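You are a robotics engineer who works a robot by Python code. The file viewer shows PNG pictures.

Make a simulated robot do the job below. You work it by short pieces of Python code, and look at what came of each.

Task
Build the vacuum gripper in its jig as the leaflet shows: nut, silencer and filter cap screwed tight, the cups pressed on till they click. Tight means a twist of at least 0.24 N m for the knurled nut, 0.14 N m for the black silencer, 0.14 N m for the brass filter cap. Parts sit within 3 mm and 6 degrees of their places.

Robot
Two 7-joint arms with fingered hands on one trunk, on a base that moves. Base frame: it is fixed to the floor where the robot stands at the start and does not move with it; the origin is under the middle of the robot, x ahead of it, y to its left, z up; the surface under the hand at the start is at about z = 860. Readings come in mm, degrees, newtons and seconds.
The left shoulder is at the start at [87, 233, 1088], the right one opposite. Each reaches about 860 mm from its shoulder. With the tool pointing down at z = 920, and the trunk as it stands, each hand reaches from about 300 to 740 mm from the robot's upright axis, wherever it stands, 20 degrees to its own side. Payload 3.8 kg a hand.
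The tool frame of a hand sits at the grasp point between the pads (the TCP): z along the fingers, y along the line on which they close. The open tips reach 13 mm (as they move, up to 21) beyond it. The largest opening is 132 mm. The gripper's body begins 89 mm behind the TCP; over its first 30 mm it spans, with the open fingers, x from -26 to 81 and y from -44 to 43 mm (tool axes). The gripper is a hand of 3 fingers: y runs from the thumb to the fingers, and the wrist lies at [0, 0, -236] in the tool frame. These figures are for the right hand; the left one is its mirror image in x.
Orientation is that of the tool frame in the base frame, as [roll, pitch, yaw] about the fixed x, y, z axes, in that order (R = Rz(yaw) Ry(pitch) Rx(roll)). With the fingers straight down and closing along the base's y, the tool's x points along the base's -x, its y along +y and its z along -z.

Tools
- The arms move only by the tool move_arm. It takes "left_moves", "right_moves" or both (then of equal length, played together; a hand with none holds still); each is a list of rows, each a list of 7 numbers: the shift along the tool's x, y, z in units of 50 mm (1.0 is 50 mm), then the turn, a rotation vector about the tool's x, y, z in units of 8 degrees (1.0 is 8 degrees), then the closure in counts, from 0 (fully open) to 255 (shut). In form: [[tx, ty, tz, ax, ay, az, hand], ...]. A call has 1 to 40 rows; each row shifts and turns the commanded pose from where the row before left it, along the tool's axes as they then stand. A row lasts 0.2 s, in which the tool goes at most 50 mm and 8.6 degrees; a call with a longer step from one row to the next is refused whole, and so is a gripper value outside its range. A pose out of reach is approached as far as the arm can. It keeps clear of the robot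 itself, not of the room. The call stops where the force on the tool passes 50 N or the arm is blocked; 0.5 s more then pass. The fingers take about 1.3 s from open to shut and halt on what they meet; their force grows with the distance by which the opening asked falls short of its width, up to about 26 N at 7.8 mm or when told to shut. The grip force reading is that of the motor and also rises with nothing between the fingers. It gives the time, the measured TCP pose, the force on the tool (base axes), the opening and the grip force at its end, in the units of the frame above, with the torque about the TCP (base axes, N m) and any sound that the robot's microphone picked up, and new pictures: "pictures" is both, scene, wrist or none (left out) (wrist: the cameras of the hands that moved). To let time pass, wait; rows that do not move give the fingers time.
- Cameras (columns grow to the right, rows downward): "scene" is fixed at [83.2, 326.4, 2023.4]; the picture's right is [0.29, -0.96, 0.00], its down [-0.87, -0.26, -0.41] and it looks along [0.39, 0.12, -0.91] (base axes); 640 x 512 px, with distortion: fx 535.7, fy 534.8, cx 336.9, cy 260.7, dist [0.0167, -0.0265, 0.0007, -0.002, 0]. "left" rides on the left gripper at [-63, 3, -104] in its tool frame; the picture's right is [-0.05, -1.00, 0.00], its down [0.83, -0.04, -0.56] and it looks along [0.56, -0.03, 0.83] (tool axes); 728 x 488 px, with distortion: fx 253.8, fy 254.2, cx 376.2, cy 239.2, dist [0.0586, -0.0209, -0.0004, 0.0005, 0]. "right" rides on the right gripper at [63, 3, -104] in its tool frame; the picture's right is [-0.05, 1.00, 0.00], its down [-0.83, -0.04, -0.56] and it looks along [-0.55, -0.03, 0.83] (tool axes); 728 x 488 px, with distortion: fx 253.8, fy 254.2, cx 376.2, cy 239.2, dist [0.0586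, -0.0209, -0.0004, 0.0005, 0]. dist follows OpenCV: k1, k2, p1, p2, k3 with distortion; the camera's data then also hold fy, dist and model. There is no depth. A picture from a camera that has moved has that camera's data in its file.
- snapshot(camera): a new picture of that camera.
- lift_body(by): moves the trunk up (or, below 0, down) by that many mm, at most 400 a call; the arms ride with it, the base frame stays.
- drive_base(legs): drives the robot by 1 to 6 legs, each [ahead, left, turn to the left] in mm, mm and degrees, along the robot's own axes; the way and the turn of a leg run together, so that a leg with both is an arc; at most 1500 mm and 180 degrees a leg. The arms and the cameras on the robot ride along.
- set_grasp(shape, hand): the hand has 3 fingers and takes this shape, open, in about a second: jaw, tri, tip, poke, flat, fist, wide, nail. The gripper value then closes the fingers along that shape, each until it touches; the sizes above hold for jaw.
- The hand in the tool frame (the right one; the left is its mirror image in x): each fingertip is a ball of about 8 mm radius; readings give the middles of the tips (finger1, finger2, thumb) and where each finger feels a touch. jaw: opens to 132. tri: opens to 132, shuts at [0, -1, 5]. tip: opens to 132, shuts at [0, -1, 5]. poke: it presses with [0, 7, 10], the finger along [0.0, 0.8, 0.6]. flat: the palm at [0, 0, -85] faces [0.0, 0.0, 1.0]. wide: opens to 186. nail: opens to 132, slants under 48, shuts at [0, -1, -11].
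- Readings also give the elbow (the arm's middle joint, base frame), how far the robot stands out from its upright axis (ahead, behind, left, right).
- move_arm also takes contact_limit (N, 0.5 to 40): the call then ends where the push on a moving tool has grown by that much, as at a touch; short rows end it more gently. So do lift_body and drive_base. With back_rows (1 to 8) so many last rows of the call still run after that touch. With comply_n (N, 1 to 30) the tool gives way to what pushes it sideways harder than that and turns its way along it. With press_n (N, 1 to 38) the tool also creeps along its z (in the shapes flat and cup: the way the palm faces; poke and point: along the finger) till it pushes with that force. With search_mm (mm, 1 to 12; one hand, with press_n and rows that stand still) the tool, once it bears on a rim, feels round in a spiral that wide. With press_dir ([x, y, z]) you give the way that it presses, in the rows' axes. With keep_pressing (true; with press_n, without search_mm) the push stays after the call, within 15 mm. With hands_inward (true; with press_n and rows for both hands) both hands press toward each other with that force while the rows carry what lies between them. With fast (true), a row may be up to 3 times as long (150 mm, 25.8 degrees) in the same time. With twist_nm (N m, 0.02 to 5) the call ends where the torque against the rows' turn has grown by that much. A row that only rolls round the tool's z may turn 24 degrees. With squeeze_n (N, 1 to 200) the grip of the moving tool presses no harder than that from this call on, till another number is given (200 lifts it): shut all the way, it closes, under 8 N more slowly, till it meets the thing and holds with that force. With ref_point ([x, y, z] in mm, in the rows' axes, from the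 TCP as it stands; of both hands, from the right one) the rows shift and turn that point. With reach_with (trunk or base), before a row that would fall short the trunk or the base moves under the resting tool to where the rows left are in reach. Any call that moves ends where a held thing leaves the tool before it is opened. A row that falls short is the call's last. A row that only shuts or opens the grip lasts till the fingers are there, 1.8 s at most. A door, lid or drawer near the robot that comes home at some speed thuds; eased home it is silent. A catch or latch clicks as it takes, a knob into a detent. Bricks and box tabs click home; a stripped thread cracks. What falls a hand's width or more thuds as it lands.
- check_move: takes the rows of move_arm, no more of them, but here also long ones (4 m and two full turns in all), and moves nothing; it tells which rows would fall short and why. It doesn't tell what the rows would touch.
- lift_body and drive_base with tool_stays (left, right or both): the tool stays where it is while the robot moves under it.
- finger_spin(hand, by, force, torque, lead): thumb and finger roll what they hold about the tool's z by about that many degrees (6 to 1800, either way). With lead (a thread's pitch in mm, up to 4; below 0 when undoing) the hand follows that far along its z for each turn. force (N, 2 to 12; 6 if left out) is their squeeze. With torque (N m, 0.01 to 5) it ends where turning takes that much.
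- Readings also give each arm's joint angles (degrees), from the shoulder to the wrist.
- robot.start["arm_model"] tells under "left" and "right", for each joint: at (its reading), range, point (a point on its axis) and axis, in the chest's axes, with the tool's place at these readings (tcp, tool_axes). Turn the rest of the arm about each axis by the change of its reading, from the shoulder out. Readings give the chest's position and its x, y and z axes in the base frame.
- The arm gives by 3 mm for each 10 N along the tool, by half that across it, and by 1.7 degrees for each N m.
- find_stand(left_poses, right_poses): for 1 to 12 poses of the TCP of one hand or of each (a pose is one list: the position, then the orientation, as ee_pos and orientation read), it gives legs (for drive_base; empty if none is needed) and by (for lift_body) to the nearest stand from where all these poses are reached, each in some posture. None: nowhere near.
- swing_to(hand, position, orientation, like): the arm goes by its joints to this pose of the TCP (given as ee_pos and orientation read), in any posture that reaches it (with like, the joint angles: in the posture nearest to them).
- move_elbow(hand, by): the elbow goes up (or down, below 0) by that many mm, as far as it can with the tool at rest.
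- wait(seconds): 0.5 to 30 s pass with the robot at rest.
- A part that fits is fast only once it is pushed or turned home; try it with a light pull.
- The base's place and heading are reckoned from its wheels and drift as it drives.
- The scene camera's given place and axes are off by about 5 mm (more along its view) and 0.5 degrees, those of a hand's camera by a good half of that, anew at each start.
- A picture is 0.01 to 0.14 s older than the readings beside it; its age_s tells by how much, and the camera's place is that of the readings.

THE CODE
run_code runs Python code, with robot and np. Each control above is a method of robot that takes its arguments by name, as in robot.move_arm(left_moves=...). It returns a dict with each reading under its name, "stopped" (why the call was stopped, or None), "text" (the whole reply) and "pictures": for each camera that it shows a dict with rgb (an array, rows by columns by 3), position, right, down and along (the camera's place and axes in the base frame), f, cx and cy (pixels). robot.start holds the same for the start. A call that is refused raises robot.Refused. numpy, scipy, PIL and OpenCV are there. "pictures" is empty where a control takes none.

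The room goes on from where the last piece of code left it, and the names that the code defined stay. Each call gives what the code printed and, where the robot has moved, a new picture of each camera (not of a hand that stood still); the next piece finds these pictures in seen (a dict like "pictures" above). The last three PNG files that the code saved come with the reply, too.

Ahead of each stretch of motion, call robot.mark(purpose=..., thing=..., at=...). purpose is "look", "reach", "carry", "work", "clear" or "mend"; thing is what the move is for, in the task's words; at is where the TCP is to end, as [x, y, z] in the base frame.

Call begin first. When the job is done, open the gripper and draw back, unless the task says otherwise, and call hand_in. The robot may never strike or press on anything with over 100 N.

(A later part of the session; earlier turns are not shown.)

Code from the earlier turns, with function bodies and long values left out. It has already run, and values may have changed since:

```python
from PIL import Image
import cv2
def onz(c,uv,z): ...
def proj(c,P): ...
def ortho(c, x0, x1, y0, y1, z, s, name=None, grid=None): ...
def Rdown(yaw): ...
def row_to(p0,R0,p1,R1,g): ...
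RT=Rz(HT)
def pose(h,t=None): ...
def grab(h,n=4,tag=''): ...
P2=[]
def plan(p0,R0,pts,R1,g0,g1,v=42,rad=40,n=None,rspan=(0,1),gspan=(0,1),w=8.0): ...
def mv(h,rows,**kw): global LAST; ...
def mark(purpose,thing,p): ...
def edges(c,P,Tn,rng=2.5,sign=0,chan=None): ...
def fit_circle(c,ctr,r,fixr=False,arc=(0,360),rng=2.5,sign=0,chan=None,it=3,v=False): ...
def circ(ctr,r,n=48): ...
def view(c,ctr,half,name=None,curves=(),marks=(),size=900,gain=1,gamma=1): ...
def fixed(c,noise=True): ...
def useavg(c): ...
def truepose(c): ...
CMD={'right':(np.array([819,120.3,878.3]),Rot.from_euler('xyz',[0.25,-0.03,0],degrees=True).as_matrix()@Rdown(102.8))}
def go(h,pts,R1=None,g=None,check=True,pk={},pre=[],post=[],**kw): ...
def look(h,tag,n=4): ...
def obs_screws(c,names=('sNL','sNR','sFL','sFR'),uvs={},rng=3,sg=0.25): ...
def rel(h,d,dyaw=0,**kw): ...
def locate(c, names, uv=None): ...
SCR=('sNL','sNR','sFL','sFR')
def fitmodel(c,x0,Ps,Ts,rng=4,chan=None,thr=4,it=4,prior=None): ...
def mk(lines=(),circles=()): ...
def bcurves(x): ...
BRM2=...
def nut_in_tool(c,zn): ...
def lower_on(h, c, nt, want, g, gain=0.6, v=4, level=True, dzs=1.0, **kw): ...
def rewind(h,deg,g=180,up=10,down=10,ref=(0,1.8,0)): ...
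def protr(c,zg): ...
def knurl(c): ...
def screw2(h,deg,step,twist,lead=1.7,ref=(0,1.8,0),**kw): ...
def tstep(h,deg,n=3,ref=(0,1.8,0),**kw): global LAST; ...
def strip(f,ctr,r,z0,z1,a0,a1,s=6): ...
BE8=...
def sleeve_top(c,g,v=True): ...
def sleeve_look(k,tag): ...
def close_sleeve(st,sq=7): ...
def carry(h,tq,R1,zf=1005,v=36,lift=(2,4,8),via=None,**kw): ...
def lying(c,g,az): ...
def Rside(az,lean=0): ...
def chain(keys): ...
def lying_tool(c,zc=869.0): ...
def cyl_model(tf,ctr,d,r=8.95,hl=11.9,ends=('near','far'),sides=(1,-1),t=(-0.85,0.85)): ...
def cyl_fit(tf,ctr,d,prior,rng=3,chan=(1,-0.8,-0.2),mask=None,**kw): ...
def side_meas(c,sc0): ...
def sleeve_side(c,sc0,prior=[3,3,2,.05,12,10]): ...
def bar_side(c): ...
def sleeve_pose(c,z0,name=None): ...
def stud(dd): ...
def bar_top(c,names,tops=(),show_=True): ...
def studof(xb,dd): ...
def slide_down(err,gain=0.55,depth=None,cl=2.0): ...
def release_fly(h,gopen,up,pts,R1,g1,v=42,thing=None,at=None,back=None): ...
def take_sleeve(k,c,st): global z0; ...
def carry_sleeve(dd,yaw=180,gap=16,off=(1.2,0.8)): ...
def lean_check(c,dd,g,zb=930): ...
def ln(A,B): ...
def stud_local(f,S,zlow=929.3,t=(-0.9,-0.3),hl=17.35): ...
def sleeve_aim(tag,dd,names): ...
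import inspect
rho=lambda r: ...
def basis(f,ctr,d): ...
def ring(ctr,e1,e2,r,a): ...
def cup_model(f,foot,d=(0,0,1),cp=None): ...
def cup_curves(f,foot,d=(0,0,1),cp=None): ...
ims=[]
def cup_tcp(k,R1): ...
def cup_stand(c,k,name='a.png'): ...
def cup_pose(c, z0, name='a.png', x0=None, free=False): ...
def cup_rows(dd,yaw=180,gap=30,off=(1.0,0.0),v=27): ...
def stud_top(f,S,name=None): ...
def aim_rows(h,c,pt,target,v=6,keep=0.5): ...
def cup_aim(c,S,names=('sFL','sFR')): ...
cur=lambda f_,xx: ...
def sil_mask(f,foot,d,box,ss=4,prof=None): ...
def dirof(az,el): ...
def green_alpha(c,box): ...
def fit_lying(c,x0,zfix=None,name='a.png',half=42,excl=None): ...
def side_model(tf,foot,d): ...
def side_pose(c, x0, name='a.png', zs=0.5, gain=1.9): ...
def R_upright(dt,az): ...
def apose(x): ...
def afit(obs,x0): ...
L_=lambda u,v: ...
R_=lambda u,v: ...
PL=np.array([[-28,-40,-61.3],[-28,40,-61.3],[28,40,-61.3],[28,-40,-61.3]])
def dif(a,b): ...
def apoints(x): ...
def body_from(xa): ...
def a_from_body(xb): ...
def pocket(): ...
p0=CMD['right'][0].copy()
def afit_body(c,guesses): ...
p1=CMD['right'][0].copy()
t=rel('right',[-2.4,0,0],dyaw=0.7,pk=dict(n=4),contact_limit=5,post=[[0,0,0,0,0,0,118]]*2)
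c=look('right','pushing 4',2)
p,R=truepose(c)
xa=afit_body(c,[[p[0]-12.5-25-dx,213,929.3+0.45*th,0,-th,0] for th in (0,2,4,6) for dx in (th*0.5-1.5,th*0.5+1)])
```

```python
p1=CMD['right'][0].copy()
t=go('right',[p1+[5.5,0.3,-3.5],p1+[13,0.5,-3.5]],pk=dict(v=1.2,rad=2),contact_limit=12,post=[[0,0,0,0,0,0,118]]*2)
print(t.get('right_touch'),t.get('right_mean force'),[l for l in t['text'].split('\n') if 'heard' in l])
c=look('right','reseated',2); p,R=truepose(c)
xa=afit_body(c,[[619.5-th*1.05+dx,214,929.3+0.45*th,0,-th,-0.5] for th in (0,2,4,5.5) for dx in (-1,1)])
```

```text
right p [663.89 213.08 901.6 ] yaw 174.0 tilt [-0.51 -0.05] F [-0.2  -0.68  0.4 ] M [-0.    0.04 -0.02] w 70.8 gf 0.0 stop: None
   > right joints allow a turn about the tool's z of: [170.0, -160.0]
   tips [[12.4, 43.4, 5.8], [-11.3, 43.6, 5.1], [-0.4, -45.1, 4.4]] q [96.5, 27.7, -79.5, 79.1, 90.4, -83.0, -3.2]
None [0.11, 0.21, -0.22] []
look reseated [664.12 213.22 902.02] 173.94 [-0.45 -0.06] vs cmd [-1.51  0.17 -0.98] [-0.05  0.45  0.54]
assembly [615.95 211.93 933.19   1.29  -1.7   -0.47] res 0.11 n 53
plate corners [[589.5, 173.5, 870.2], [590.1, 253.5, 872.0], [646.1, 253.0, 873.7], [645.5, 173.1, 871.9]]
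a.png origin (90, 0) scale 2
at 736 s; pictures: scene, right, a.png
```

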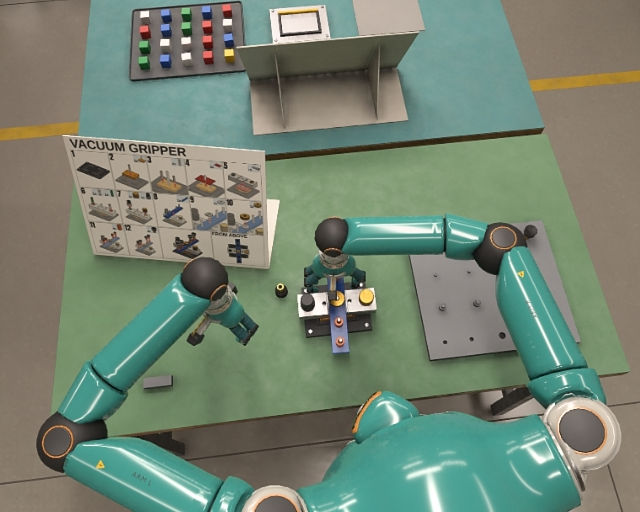

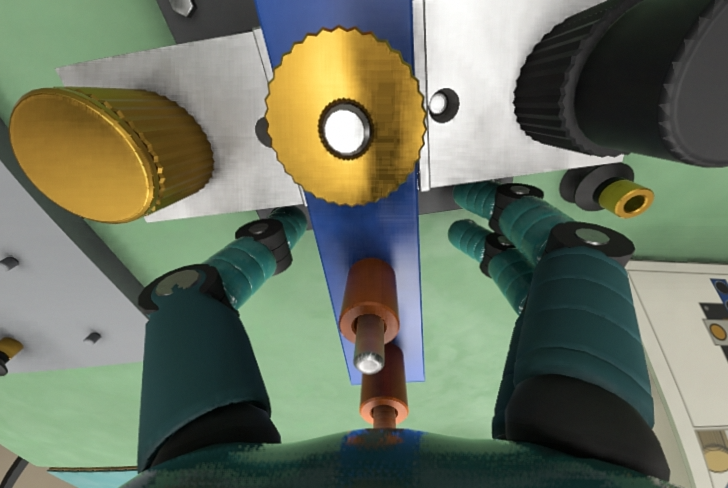

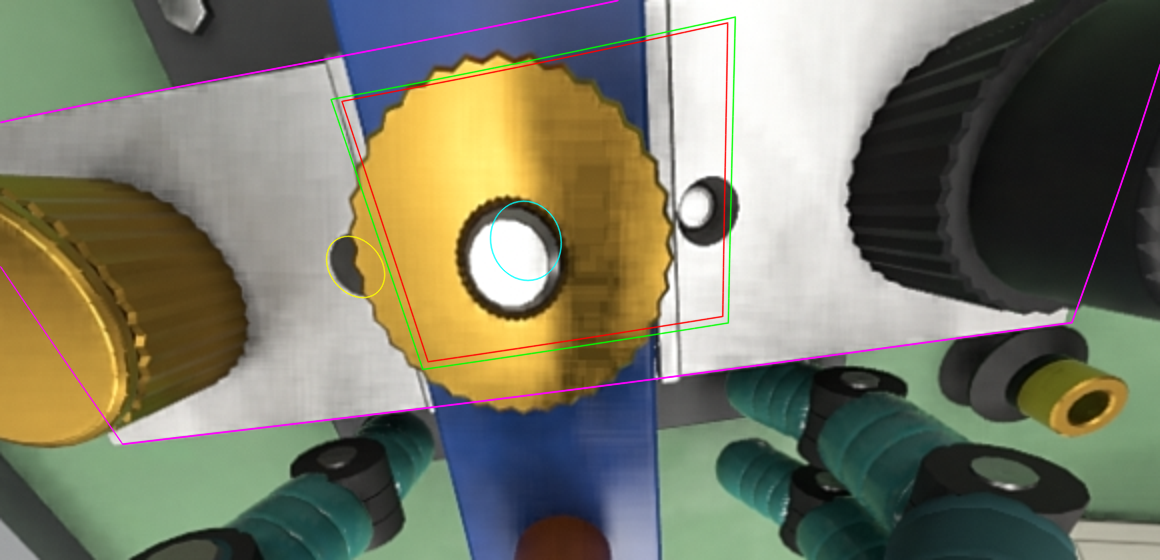

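```python
f=fixed(c)
BE9=mk(lines=[((24,25,0),(83,25,0),16),((24,-25,0),(83,-25,0),16),((-24,25,0),(-45,25,0),6),((-24,-25,0),(-83,-25,0),16),((-45,25,0),(-83,25,0),8)],circles=[((28,0,0),4.55,16)])
for th in (0,3,5.5):
    g=np.array([619.5-th*1.05,214,929.3+0.45*th,0.2,-th,-0.7]); r=fitmodel(f,body_from(g),*BE9,rng=7,it=7,prior=[3,3,2,1,3,3]); x_=a_from_body(r[0]); o,Ra=apose(x_); print(th,np.round(x_,2),r[1:])
for nm,cc in (('before',P2[-2]),('now',c)):
    ff=fixed(cc); print(nm,cc['tag'])
    for z_,g in ((950.9,(619.5,214)),(953,(612,214))):
        print('  nut',fit_circle(ff,[g[0],g[1],z_-2.9],16.7,rng=6,it=5))
cl=grab('left',2,'aside 3'); useavg(cl); cs=grab('scene',3,'reseat?')
old=[c_ for c_ in P2 if c_['cam']=='scene' and c_['tag']=='leaning'][0]
fl=fixed(cl)
lv=np.array([619.8,214,929.3,0,0,-0.5]); tl_=np.array([614,214.3,931.6,0.45,-5.58,-0.85])
def studcurves(f_,x): 
    o,R=apose(x); return [np.vstack([circ((dd,0,34.7),4) for dd in (dd_,)])@R.T+o for dd_ in (-96,-53,53,96)]+[circ((0,0,18.7),16.9)@R.T+o]
def draw2(f_,ctr,half,name,size=1000,**kw):
    I=view(f_,ctr,half,None,size=size,**kw); uv=proj(f_,ctr) if len(ctr)==3 else np.array(ctr,float); hx,hy=half; x0,y0=int(round(uv[0]-hx)),int(round(uv[1]-hy)); s=I.shape[1]/(2*hx); I=I.copy()
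    for x_,col in ((lv,(0,255,0)),(tl_,(255,0,255))):
        for P in studcurves(f_,x_): cv2.polylines(I,[np.round(((proj(f_,P)-[x0,y0]+.5)*s-.5)*16).astype(np.int32)],False,col,1,cv2.LINE_AA,4)
    Image.fromarray(I).save(name)
draw2(f,(370,220),(130,200),'a.png'); draw2(fl,np.array([640,214,950.]),(70,70),'b.png'); draw2(fixed(cs),(338,320),(40,40),'c.png')
```

```text
0 [617.46 210.69 928.71   8.99  -2.85   2.38] (np.float64(0.11455986671683814), np.int64(46))
3 [615.65 212.33 932.23   0.75  -3.57  -0.69] (np.float64(0.18550776305494412), np.int64(61))
5.5 [615.58 212.33 932.2    0.77  -3.77  -0.69] (np.float64(0.1860483433151786), np.int64(61))
before pushing 4
  nut (array([619.1, 214.8, 948. ]), np.float64(16.732431328754473), np.float64(0.21860103004002332))
  nut (array([613.5 , 215.18, 950.1 ]), np.float64(17.029310029271144), np.float64(0.17575132372323657))
now reseated
  nut (array([620.09, 214.25, 948.  ]), np.float64(16.869777019893508), np.float64(0.17449307318019813))
  nut (array([613.42, 213.99, 950.1 ]), np.float64(17.170474959478117), np.float64(0.1400284493804399))
code326:18: RuntimeWarning: invalid value encountered in cast
  for P in studcurves(f_,x_): cv2.polylines(I,[np.round(((proj(f_,P)-[x0,y0]+.5)*s-.5)*16).astype(np.int32)],False,col,1,cv2.LINE_AA,4)
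at 736 s; pictures: a.png, b.png, c.png
```

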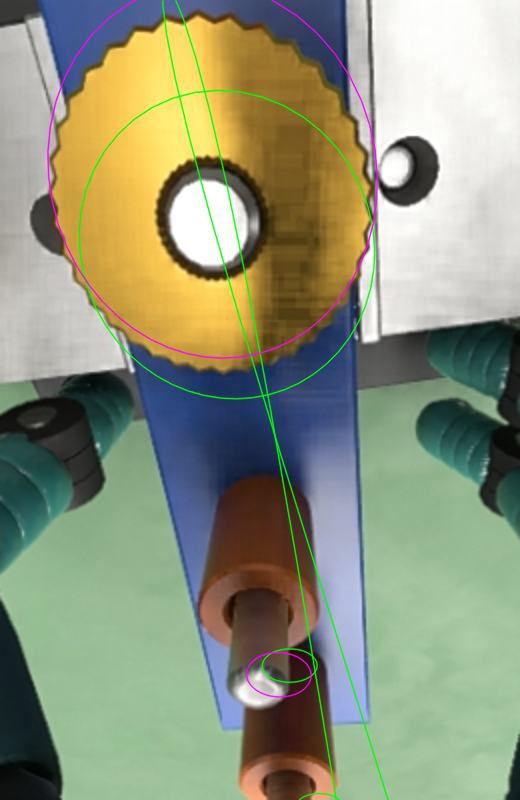

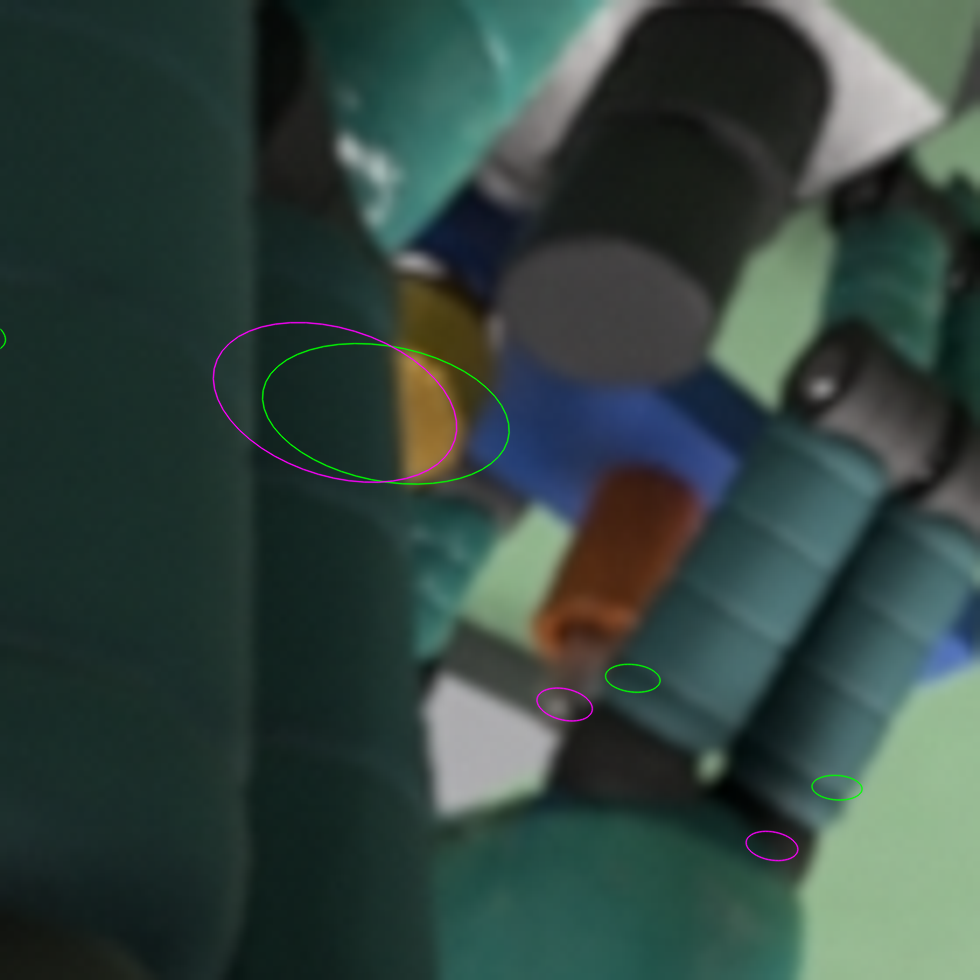

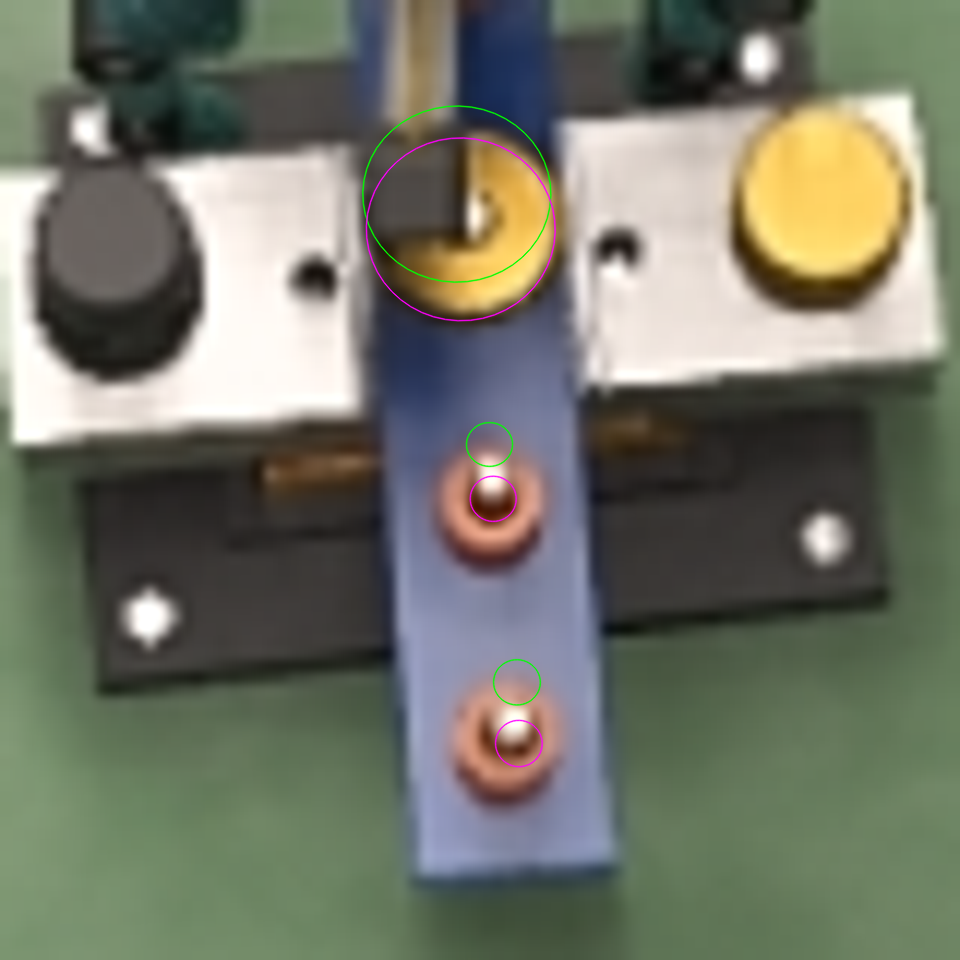

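```python
p1=CMD['right'][0].copy(); mark('mend','assembly (back into the pocket)',[722,211.5,941])
t=go('right',[np.array([690,212,935.]),np.array([722,211.5,941.])],Rdown(180),pk=dict(v=12,rad=20),contact_limit=3)
c=look('right','far corners',3)
obs_screws(c,('sFL','sFR'),rng=4); locate(c,SCR); f=fixed(c)
Image.fromarray(ortho(f,630,680,160,270,874,10,grid=None)).save('b.png')
I=np.array(Image.open('b.png')); I=np.clip(255*(I/255.*1.8)**0.7,0,255).astype(np.uint8)
for D_ in (649.4,): cv2.line(I,(0,int((680-D_)*10)),(60,int((680-D_)*10)),(0,255,0),1)
for U_ in (172.4,255.4): cv2.line(I,(int((270-U_)*10),0),(int((270-U_)*10),60),(0,255,0),1)
Image.fromarray(I).save('b.png')
view(f,[650,214,874],(110,45),'a.png',size=1320,gain=1.8,gamma=0.7);
```

```text
right p [720.99 213.29 939.9 ] yaw 180.4 tilt [-0.2 -0.1] F [-0.26 -0.32  0.5 ] M [0.   0.03 0.01] w 70.8 gf 0.1 stop: None
   > right joints allow a turn about the tool's z of: [190.0, -150.0]
   tips [[12.4, 43.4, 5.8], [-11.3, 43.6, 5.1], [-0.4, -45.1, 4.4]] q [99.7, 25.0, -76.8, 63.8, 92.5, -87.1, -21.7]
look far corners [721.72 213.89 939.58] 180.44 [-0.15 -0.06] vs cmd [-0.28  2.39 -1.42] [-0.06  0.15  0.44]
far corners sFL [0.85 0.75 0.  ] r 4.75 rms 0.10
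far corners sFR [1.05 1.14 0.  ] r 4.81 rms 0.05
n [-0.83 -0.77  0.44 -0.04  0.04 -0.05] res [ 0.12  0.28 -0.43 -0.45]
a.png origin (265, -1) scale 6
at 739 s; pictures: scene, right, b.png, a.png
```

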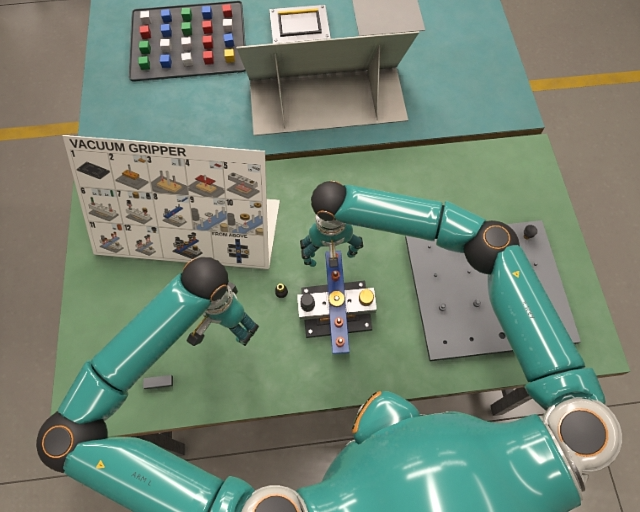

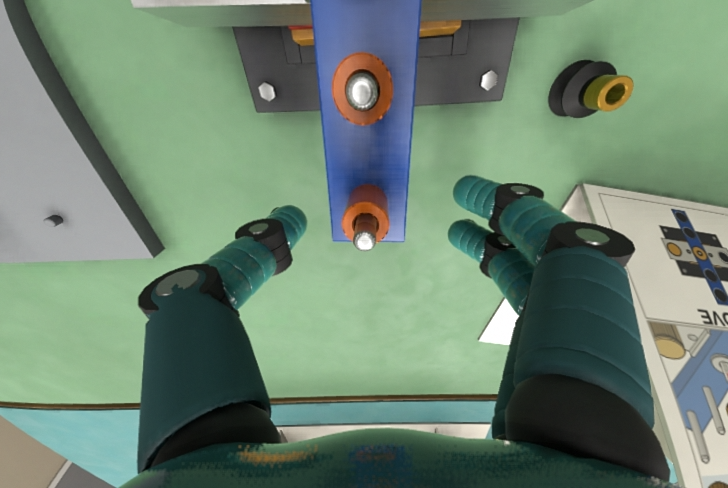

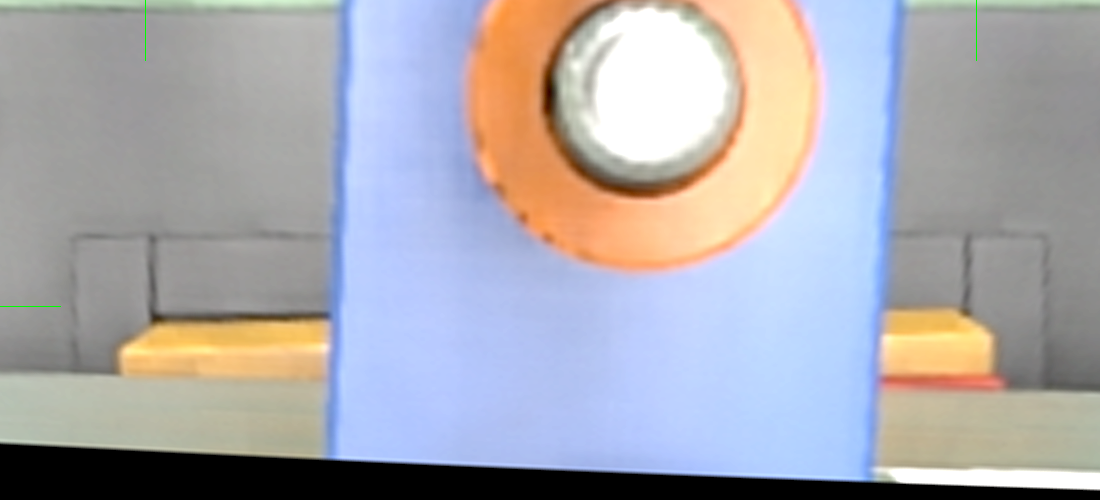

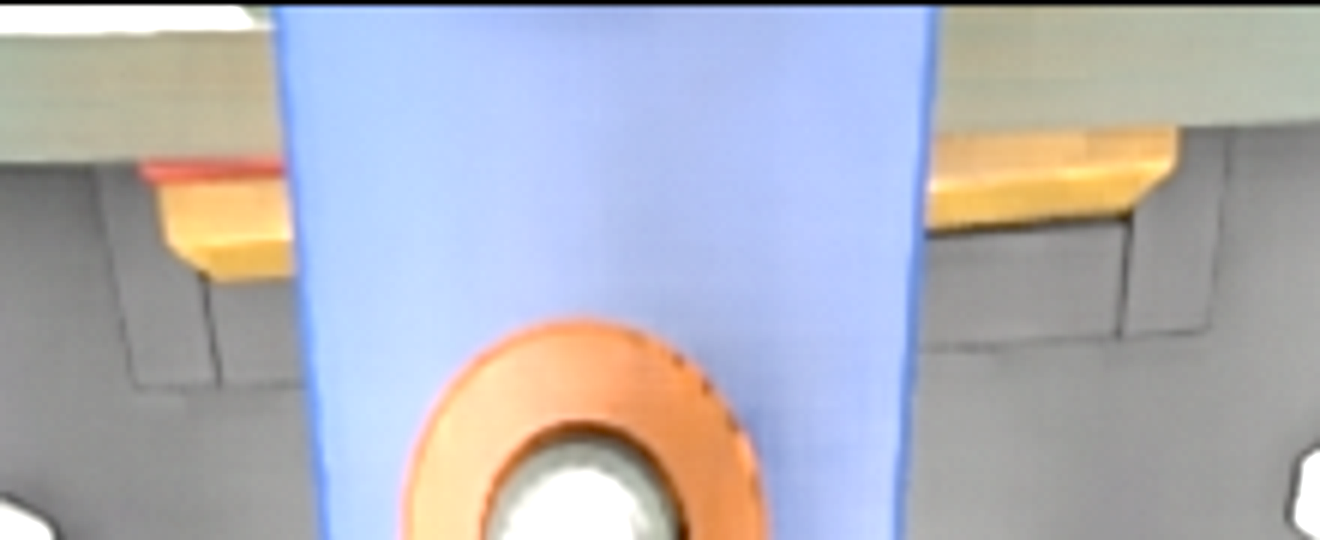

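```python
t=go('right',[np.array([688,212,925.]),np.array([668,212,907.]),np.array([661,212,906.3])],Rdown(170),pk=dict(v=10,rad=12),contact_limit=3)
p,R=pose('right'); d0=p-CMD['right'][0]; print('offset',d0)
if not t['stopped']:
    t=go('right',[np.array([656.5,212,906.3])-0.5*d0,np.array([653.3,213,906.0])-0.5*d0],pk=dict(v=0.9,rad=1),contact_limit=9,post=[[0,0,0,0,0,0,118]]*2)
    print(t.get('right_touch'),RT.T@np.array(t.get('right_mean force',[0,0,0])),[l for l in t['text'].split('\n') if 'heard' in l])
c=look('right','pushing 5',2); p,R=truepose(c)
xa=afit_body(c,[[619.5-th*1.05+dx,214,929.3+0.45*th,0.3,-th,yw] for th in (3,5.5) for dx in (-1,1) for yw in (-0.8,-1.7)])
```

```text
right p [658.91 211.26 904.1 ] yaw 170.8 tilt [-0.2   0.03] F [-0.08 -0.18 -0.4 ] M [ 0.01 -0.01  0.  ] w 70.8 gf 0.0 stop: None
   > right joints allow a turn about the tool's z of: [170.0, -170.0]
   tips [[12.4, 43.4, 5.8], [-11.3, 43.6, 5.1], [-0.4, -45.1, 4.4]] q [96.6, 28.2, -79.4, 80.8, 90.3, -83.1, 1.1]
offset [-2.09 -0.74 -2.2 ]
right p [655.55 213.54 906.3 ] yaw 171.0 tilt [-0.02 -0.1 ] F [ 8.31 -0.78  0.1 ] M [-0.08  0.    0.21] w 70.3 gf 0.0 stop: None
   > right_touch: [[17.3, 47.7, -2.0], -, [5.8, -49.1, 2.7]]
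   > right joints allow a turn about the tool's z of: [170.0, -170.0]
   tips [[12.0, 43.8, 4.9], [-11.3, 43.6, 5.1], [0.0, -44.1, 4.0]] q [96.8, 28.5, -79.2, 82.1, 90.0, -83.3, 2.0]
[[17.3, 47.7, -2.0], None, [5.8, -49.1, 2.7]] [ 8.24 -0.47 -0.3 ] []
look pushing 5 [655.95 214.   907.  ] 171.04 [-0.02 -0.  ] vs cmd [ 1.6   0.63 -0.1 ] [-0.    0.02  1.04]
assembly [619.61 213.97 929.39   0.09   0.12  -2.02] res 0.17 n 66
plate corners [[590.1, 175.1, 868.1], [592.9, 255.0, 868.2], [648.9, 253.1, 868.1], [646.1, 173.1, 868.0]]
a.png origin (90, 0) scale 2
at 745 s; pictures: scene, right, a.png
```

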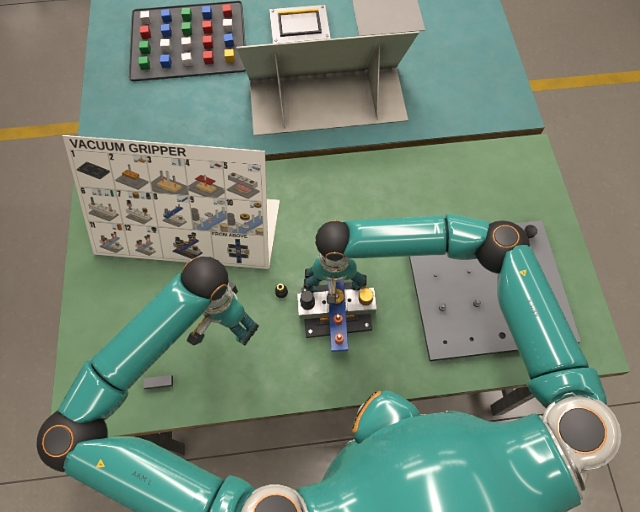

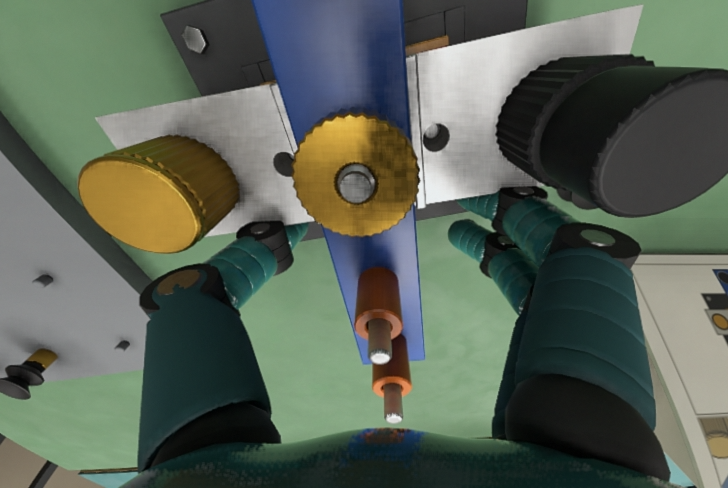

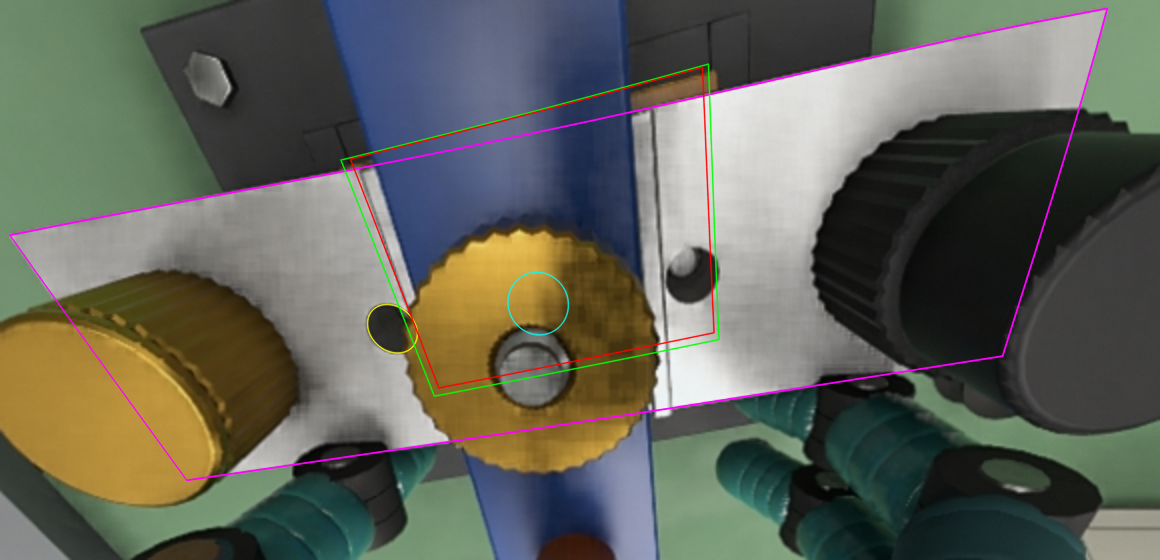

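```python
t=rel('right',[0.9,0,0],dyaw=2.6,pk=dict(n=6),post=[[0,0,0,0,0,0,118]]*2,contact_limit=6)
print(t.get('right_touch'),RT.T@np.array(t.get('right_mean force',[0,0,0])),[l for l in t['text'].split('\n') if 'heard' in l])
c=look('right','squaring',2); p,R=truepose(c)
xa=afit_body(c,[[619.5-th*1.05,214,929.3+0.45*th,0.1,-th,yw] for th in (0,2) for yw in (0,-1,-2)])
f=fixed(c); xr_,r_,n_=fitmodel(f,[620,214,929.3,0,0,178.5],*BRM2,rng=5,chan=(0,-1,1),it=6,prior=[2,2,.2,.2,.2,3]); print('bar',np.round(xr_,2),r_,n_)
```

```text
right p [655.65 213.28 907.2 ] yaw 172.6 tilt [-0.31 -0.06] F [ 3.36 -0.09  0.1 ] M [ 0.01  0.01 -0.2 ] w 70.8 gf 0.1 stop: None
   > right_touch: [[15.9, 46.9, 3.8], -, -]
   > right joints allow a turn about the tool's z of: [170.0, -170.0]
   tips [[12.0, 43.8, 4.9], [-11.3, 43.6, 5.1], [0.0, -44.1, 4.0]] q [96.7, 28.3, -79.1, 81.6, 90.2, -83.4, 0.0]
[[15.9, 46.9, 3.8], None, None] [ 4.95 -0.2   1.28] []
look squaring [655.45 214.03 906.87] 172.66 [-0.3   0.01] vs cmd [ 0.2   0.66 -0.23] [0.01 0.3  0.06]
assembly [618.91 213.58 929.35   0.17  -0.29  -1.55] res 0.18 n 71
plate corners [[590.2, 174.5, 867.8], [592.3, 254.5, 868.0], [648.3, 253.0, 868.3], [646.1, 173.0, 868.1]]
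a.png origin (90, 0) scale 2
bar [620.11 213.42 929.59  -0.09   0.05 176.8 ] 0.09785433289775335 73
at 747 s; pictures: scene, a.png
```

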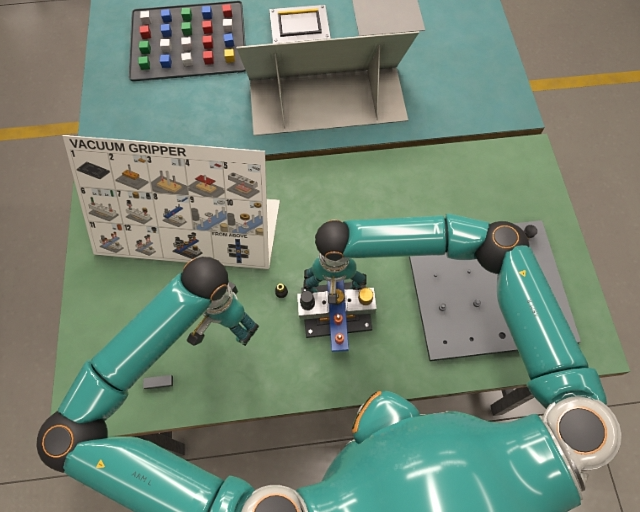

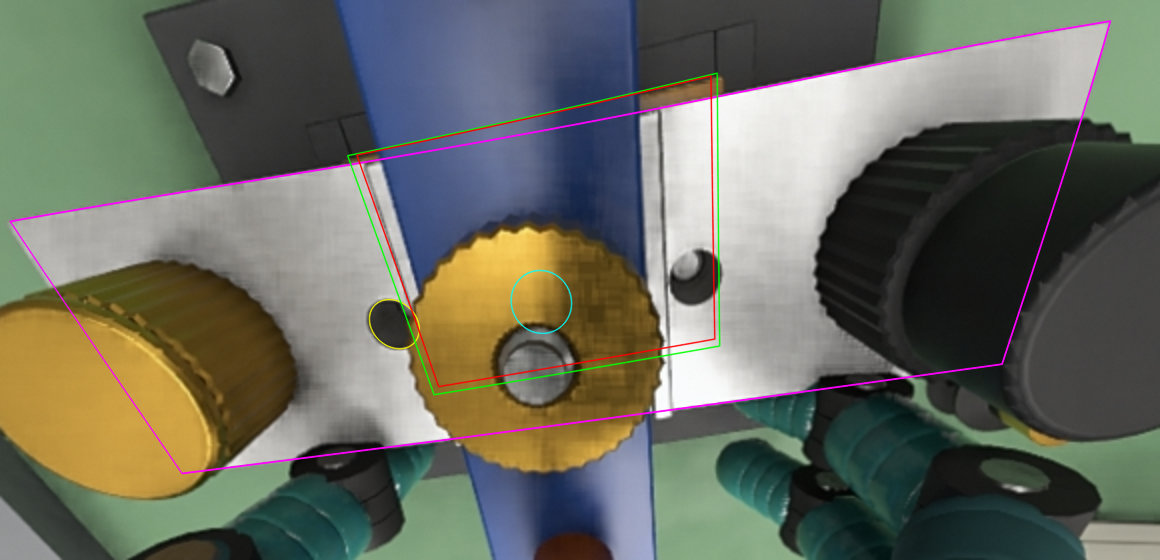

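```python
import types
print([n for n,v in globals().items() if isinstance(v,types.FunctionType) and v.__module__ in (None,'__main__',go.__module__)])
print([(i,c_['cam'][0],c_['tag']) for i,c_ in enumerate(P2) if i>=140])
```

```text
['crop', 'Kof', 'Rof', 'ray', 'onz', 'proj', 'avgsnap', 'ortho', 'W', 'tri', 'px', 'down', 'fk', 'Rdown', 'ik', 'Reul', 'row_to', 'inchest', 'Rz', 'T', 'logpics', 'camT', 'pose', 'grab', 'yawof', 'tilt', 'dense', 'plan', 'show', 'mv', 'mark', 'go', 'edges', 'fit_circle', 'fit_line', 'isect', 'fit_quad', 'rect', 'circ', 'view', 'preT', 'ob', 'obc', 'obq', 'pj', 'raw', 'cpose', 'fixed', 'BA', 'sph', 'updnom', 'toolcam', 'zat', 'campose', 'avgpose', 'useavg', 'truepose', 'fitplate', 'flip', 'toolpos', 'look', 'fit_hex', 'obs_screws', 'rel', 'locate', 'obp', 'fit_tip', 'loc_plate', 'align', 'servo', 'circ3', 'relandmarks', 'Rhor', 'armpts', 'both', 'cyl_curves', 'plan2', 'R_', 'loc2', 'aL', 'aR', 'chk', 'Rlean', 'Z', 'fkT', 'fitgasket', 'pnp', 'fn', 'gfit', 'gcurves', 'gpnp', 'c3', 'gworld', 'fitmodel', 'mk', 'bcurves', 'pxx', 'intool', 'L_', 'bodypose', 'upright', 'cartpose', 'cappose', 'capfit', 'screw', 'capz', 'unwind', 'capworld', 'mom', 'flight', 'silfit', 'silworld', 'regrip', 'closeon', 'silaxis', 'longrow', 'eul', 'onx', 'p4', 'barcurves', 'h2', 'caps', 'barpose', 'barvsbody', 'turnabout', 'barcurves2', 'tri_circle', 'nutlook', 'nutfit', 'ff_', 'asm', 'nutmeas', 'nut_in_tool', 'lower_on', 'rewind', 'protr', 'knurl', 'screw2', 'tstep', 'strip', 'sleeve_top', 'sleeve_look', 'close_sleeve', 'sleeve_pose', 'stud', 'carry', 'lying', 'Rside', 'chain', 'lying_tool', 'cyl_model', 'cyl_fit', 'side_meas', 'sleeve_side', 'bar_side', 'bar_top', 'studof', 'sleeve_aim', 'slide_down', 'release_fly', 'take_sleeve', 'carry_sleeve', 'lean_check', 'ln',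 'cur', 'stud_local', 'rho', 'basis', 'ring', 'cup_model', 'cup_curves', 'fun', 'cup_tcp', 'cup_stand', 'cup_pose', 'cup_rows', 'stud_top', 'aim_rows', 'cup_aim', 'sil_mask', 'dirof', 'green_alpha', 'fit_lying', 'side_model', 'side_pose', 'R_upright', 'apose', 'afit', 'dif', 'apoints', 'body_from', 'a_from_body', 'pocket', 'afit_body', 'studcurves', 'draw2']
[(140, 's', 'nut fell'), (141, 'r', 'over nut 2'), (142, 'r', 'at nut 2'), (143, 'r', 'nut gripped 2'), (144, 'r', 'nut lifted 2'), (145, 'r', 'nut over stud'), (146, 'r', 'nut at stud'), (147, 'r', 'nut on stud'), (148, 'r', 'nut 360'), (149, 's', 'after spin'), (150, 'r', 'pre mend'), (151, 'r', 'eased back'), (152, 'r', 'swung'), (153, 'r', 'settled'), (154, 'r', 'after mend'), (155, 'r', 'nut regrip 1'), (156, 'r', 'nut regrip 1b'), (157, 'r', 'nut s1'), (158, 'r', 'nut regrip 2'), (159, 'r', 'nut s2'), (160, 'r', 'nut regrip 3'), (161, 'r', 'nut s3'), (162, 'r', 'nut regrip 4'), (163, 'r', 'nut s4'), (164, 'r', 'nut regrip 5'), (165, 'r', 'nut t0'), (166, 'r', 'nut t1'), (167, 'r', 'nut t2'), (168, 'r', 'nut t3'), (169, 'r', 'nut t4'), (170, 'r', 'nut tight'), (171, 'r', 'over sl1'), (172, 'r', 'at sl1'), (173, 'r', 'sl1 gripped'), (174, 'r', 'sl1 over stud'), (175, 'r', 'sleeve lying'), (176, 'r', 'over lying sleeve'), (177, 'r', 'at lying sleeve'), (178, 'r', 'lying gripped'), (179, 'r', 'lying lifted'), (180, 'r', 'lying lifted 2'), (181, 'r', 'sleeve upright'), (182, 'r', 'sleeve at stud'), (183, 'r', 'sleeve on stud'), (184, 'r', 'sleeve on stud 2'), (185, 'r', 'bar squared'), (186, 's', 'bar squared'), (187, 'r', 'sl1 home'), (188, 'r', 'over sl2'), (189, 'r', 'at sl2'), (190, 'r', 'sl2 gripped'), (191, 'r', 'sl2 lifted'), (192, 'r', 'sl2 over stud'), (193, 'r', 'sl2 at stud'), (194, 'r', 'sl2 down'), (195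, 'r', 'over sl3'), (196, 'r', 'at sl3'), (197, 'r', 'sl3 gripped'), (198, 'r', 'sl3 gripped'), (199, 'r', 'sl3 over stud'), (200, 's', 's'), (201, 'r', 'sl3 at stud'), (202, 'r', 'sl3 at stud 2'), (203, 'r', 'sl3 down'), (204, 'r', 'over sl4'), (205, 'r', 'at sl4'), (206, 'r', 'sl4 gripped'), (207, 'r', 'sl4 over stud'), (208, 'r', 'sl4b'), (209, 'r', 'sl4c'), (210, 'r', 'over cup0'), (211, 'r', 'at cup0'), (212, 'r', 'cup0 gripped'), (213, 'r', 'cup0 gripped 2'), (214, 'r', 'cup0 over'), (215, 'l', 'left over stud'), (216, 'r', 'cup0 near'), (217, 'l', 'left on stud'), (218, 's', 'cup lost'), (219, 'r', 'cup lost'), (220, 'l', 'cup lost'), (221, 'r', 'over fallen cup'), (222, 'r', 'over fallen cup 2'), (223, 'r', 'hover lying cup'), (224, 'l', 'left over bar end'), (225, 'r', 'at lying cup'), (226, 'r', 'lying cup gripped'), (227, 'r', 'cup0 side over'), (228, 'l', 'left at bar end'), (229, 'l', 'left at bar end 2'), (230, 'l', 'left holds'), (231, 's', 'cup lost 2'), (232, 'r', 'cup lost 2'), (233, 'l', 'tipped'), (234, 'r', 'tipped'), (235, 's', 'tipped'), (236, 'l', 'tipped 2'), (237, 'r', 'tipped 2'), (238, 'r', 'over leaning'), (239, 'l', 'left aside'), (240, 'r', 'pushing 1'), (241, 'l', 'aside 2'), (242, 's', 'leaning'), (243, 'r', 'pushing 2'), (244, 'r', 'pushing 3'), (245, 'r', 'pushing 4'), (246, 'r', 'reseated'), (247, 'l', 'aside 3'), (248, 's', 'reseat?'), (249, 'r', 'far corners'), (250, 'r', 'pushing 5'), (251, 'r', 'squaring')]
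at 747 s; pictures: none, as the robot has not moved
```

```python
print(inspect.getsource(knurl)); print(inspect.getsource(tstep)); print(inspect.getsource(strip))
def nut_phase(c,ctr0,zt=948.0,N=36):
    f=fixed(c); o=fit_circle(f,[ctr0[0],ctr0[1],zt],16.7,rng=5,it=5); ctr=o[0]
    a=np.radians(np.arange(0,360,0.5)); P=ctr+o[1]*np.c_[np.cos(a),np.sin(a),0*a]; Tn=np.c_[-np.sin(a),np.cos(a),0*a]
    e,s_,n=edges(f,P,Tn,2.5,chan=(1,0.5,-1.5)); Q=onz(f,e,zt)[:,:2]-ctr[:2]; r=np.linalg.norm(Q,axis=1); an=np.arctan2(Q[:,1],Q[:,0]); ok=s_>0.3*np.percentile(s_,70)
    from scipy.ndimage import median_filter
    rr=r-median_filter(r,41,mode='wrap'); ok&=np.abs(rr)<0.6
    amp={n_:np.mean(rr[ok]*np.exp(1j*n_*an[ok])) for n_ in range(24,61)}; nb=max(amp,key=lambda k:abs(amp[k]))
    print(c['tag'],np.round(ctr,1),'r %.2f'%o[1],'best N',nb,'amp %.2f'%abs(amp[nb]),'phase %.2f'%((np.degrees(np.angle(amp[N]))/N)%(360/N)),ok.sum())
    return ortho(f,ctr[0]-20,ctr[0]+20,ctr[1]-20,ctr[1]+20,zt,8)
ims=[nut_phase(P2[i],(620.3,213.8)) for i in (170,174,192,199,214,216,219,250,251)]
Image.fromarray(np.vstack([np.hstack([I[:319,:319] for I in ims[k:k+3]]) for k in (0,3,6)])).save('a.png')
```

```text
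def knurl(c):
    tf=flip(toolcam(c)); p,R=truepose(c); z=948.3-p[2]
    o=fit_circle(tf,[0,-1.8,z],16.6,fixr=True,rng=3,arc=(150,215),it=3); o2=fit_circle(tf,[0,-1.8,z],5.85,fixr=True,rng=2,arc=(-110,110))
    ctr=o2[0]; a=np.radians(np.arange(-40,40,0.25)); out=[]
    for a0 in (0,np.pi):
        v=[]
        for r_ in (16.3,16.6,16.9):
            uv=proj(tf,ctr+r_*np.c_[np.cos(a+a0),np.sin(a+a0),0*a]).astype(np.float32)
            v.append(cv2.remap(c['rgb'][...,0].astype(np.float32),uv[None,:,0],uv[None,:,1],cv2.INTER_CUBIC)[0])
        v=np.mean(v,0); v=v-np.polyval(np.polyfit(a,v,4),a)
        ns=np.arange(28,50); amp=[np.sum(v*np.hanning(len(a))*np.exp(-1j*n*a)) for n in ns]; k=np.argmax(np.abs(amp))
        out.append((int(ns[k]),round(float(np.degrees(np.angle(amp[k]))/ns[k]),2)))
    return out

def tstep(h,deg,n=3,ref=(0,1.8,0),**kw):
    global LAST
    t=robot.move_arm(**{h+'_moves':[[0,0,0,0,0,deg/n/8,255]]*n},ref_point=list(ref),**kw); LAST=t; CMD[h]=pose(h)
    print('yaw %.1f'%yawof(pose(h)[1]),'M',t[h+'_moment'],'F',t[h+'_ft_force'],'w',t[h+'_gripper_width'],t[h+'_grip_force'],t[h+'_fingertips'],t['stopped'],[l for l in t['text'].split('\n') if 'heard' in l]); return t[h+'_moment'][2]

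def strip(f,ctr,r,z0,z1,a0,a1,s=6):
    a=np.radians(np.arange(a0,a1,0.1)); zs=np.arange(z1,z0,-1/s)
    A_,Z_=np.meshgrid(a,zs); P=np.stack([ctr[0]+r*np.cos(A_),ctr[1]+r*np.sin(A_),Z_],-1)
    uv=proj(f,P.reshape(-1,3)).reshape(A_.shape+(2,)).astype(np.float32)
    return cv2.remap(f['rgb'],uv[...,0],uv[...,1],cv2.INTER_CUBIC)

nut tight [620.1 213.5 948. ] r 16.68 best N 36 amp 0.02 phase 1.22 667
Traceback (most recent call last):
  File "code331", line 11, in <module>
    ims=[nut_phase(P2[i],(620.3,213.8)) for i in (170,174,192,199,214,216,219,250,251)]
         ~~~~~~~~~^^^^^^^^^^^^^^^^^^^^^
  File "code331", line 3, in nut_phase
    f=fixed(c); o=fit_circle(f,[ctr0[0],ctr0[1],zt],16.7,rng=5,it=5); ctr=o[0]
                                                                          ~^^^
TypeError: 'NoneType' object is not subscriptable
at 747 s; pictures: none, as the robot has not moved
```

```python
ims=[]
for i in (170,185,187,192,193,199,201,214,216,219,250,251):
    try: ims.append(nut_phase(P2[i],(620.3,213.8)))
    except Exception as e: print(i,'no')
ims=(ims+[ims[0]*0]*12)[:12]
Image.fromarray(np.vstack([np.hstack([I[:319,:319] for I in ims[k:k+4]]) for k in (0,4,8)])).save('a.png')
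```

```text
nut tight [620.1 213.5 948. ] r 16.68 best N 36 amp 0.02 phase 1.22 667
bar squared [622.7 212.6 948. ] r 17.10 best N 38 amp 0.02 phase 4.99 640
187 no
sl2 over stud [620.7 213.9 948. ] r 16.44 best N 36 amp 0.05 phase 2.15 720
sl2 at stud [620.6 213.7 948. ] r 16.48 best N 36 amp 0.06 phase 2.22 720
sl3 over stud [620.6 213.6 948. ] r 16.30 best N 27 amp 0.02 phase 3.27 436
sl3 at stud [620.4 213.9 948. ] r 16.43 best N 26 amp 0.02 phase 0.09 597
cup0 over [620.6 214.  948. ] r 16.55 best N 36 amp 0.04 phase 2.34 720
cup0 near [620.7 214.1 948. ] r 16.54 best N 36 amp 0.05 phase 2.58 720
cup lost [620.6 213.8 948. ] r 16.57 best N 36 amp 0.05 phase 5.57 720
pushing 5 [620.1 215.  948. ] r 16.56 best N 36 amp 0.07 phase 1.11 655
squaring [619.6 214.6 948. ] r 16.56 best N 36 amp 0.08 phase 1.29 644
at 747 s; pictures: a.png
```

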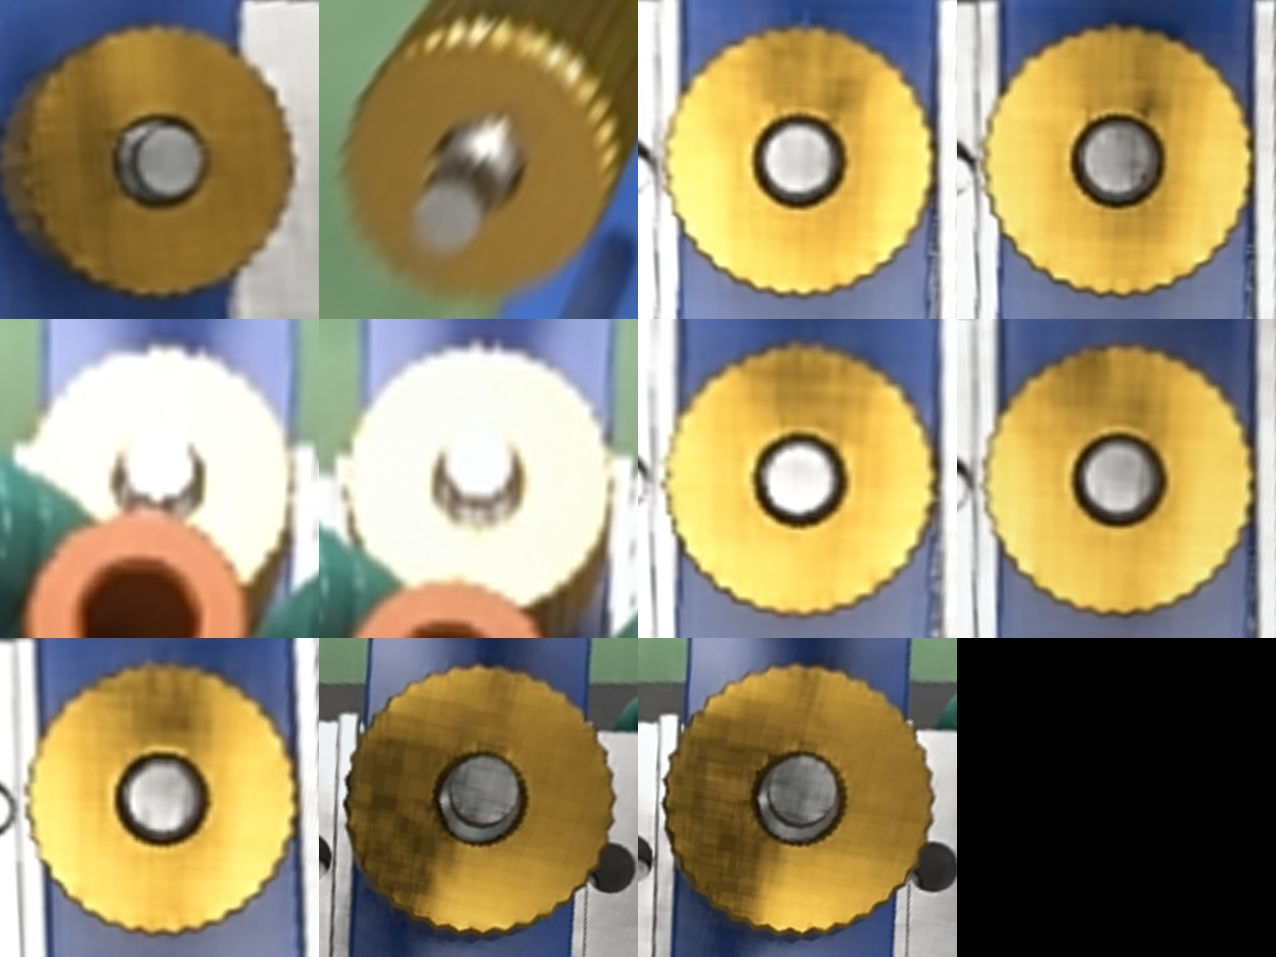

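```python
BAR=np.array([620.3,213.6,929.3,0,0,176.8]); xB=np.array([619.2,213.7,917,0,0,88.45])
WANT=np.array([-0.3,2.0,29.0])
R1=Rdown(180); tq=cup_tcp(1,R1); mark('reach','cup',tq)
p0,R0=CMD['right']
rows=[[float(v) for v in row_to(p0,R0,p0+[3,0,0],R0,118)],[float(v) for v in row_to(p0,R0,p0+[6,0,3],R0,118)]]; pm=p0+[9,0,3]
rows+=plan(pm,R0,[pm+[8,-2,50],np.array([680,210,1008.]),np.array([735,-70,992.]),tq+[0,0,34]],R1,118,150,v=40,rad=35,rspan=(0.25,0.9),gspan=(0.3,0.9))
print(robot.check_move(right_moves=rows)['text'][:40],len(rows))
t=mv('right',rows); CMD['right']=(tq+[0,0,34],R1) if not t['stopped'] else pose('right')
c=look('right','over cup1',3); nt=cup_stand(c,1)
cs=grab('scene',3,'reseated'); draw2(fixed(cs),(338,300),(55,60),'c.png')
```

```text
every row is in reach
right fingertips a 15
right p [ 745.41 -105.86  936.8 ] yaw 180.7 tilt [-0.5  -0.21] F [ 0.35  0.28 -1.1 ] M [0.02 0.02 0.  ] w 54.3 gf 0.1 stop: None
   > right joints allow a turn about the tool's z of: [210.0, -130.0]
   tips [[11.7, 35.6, 5.0], [-12.3, 34.9, 4.8], [0.2, -35.9, 4.1]] q [85.9, 70.3, -74.9, 90.0, 94.9, -83.5, -42.9]
look over cup1 [ 745.92 -105.07  936.56] 180.65 [-0.54 -0.17] vs cmd [-0.78  2.43 -0.44] [-0.17  0.54  0.65]
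cup 1 [ 746.91 -105.56  874.  ] tool [-1.58 -0.32 62.55] res 0.19 46
a.png origin (282, 139) scale 5
at 750 s; pictures: scene, right, a.png, c.png
```

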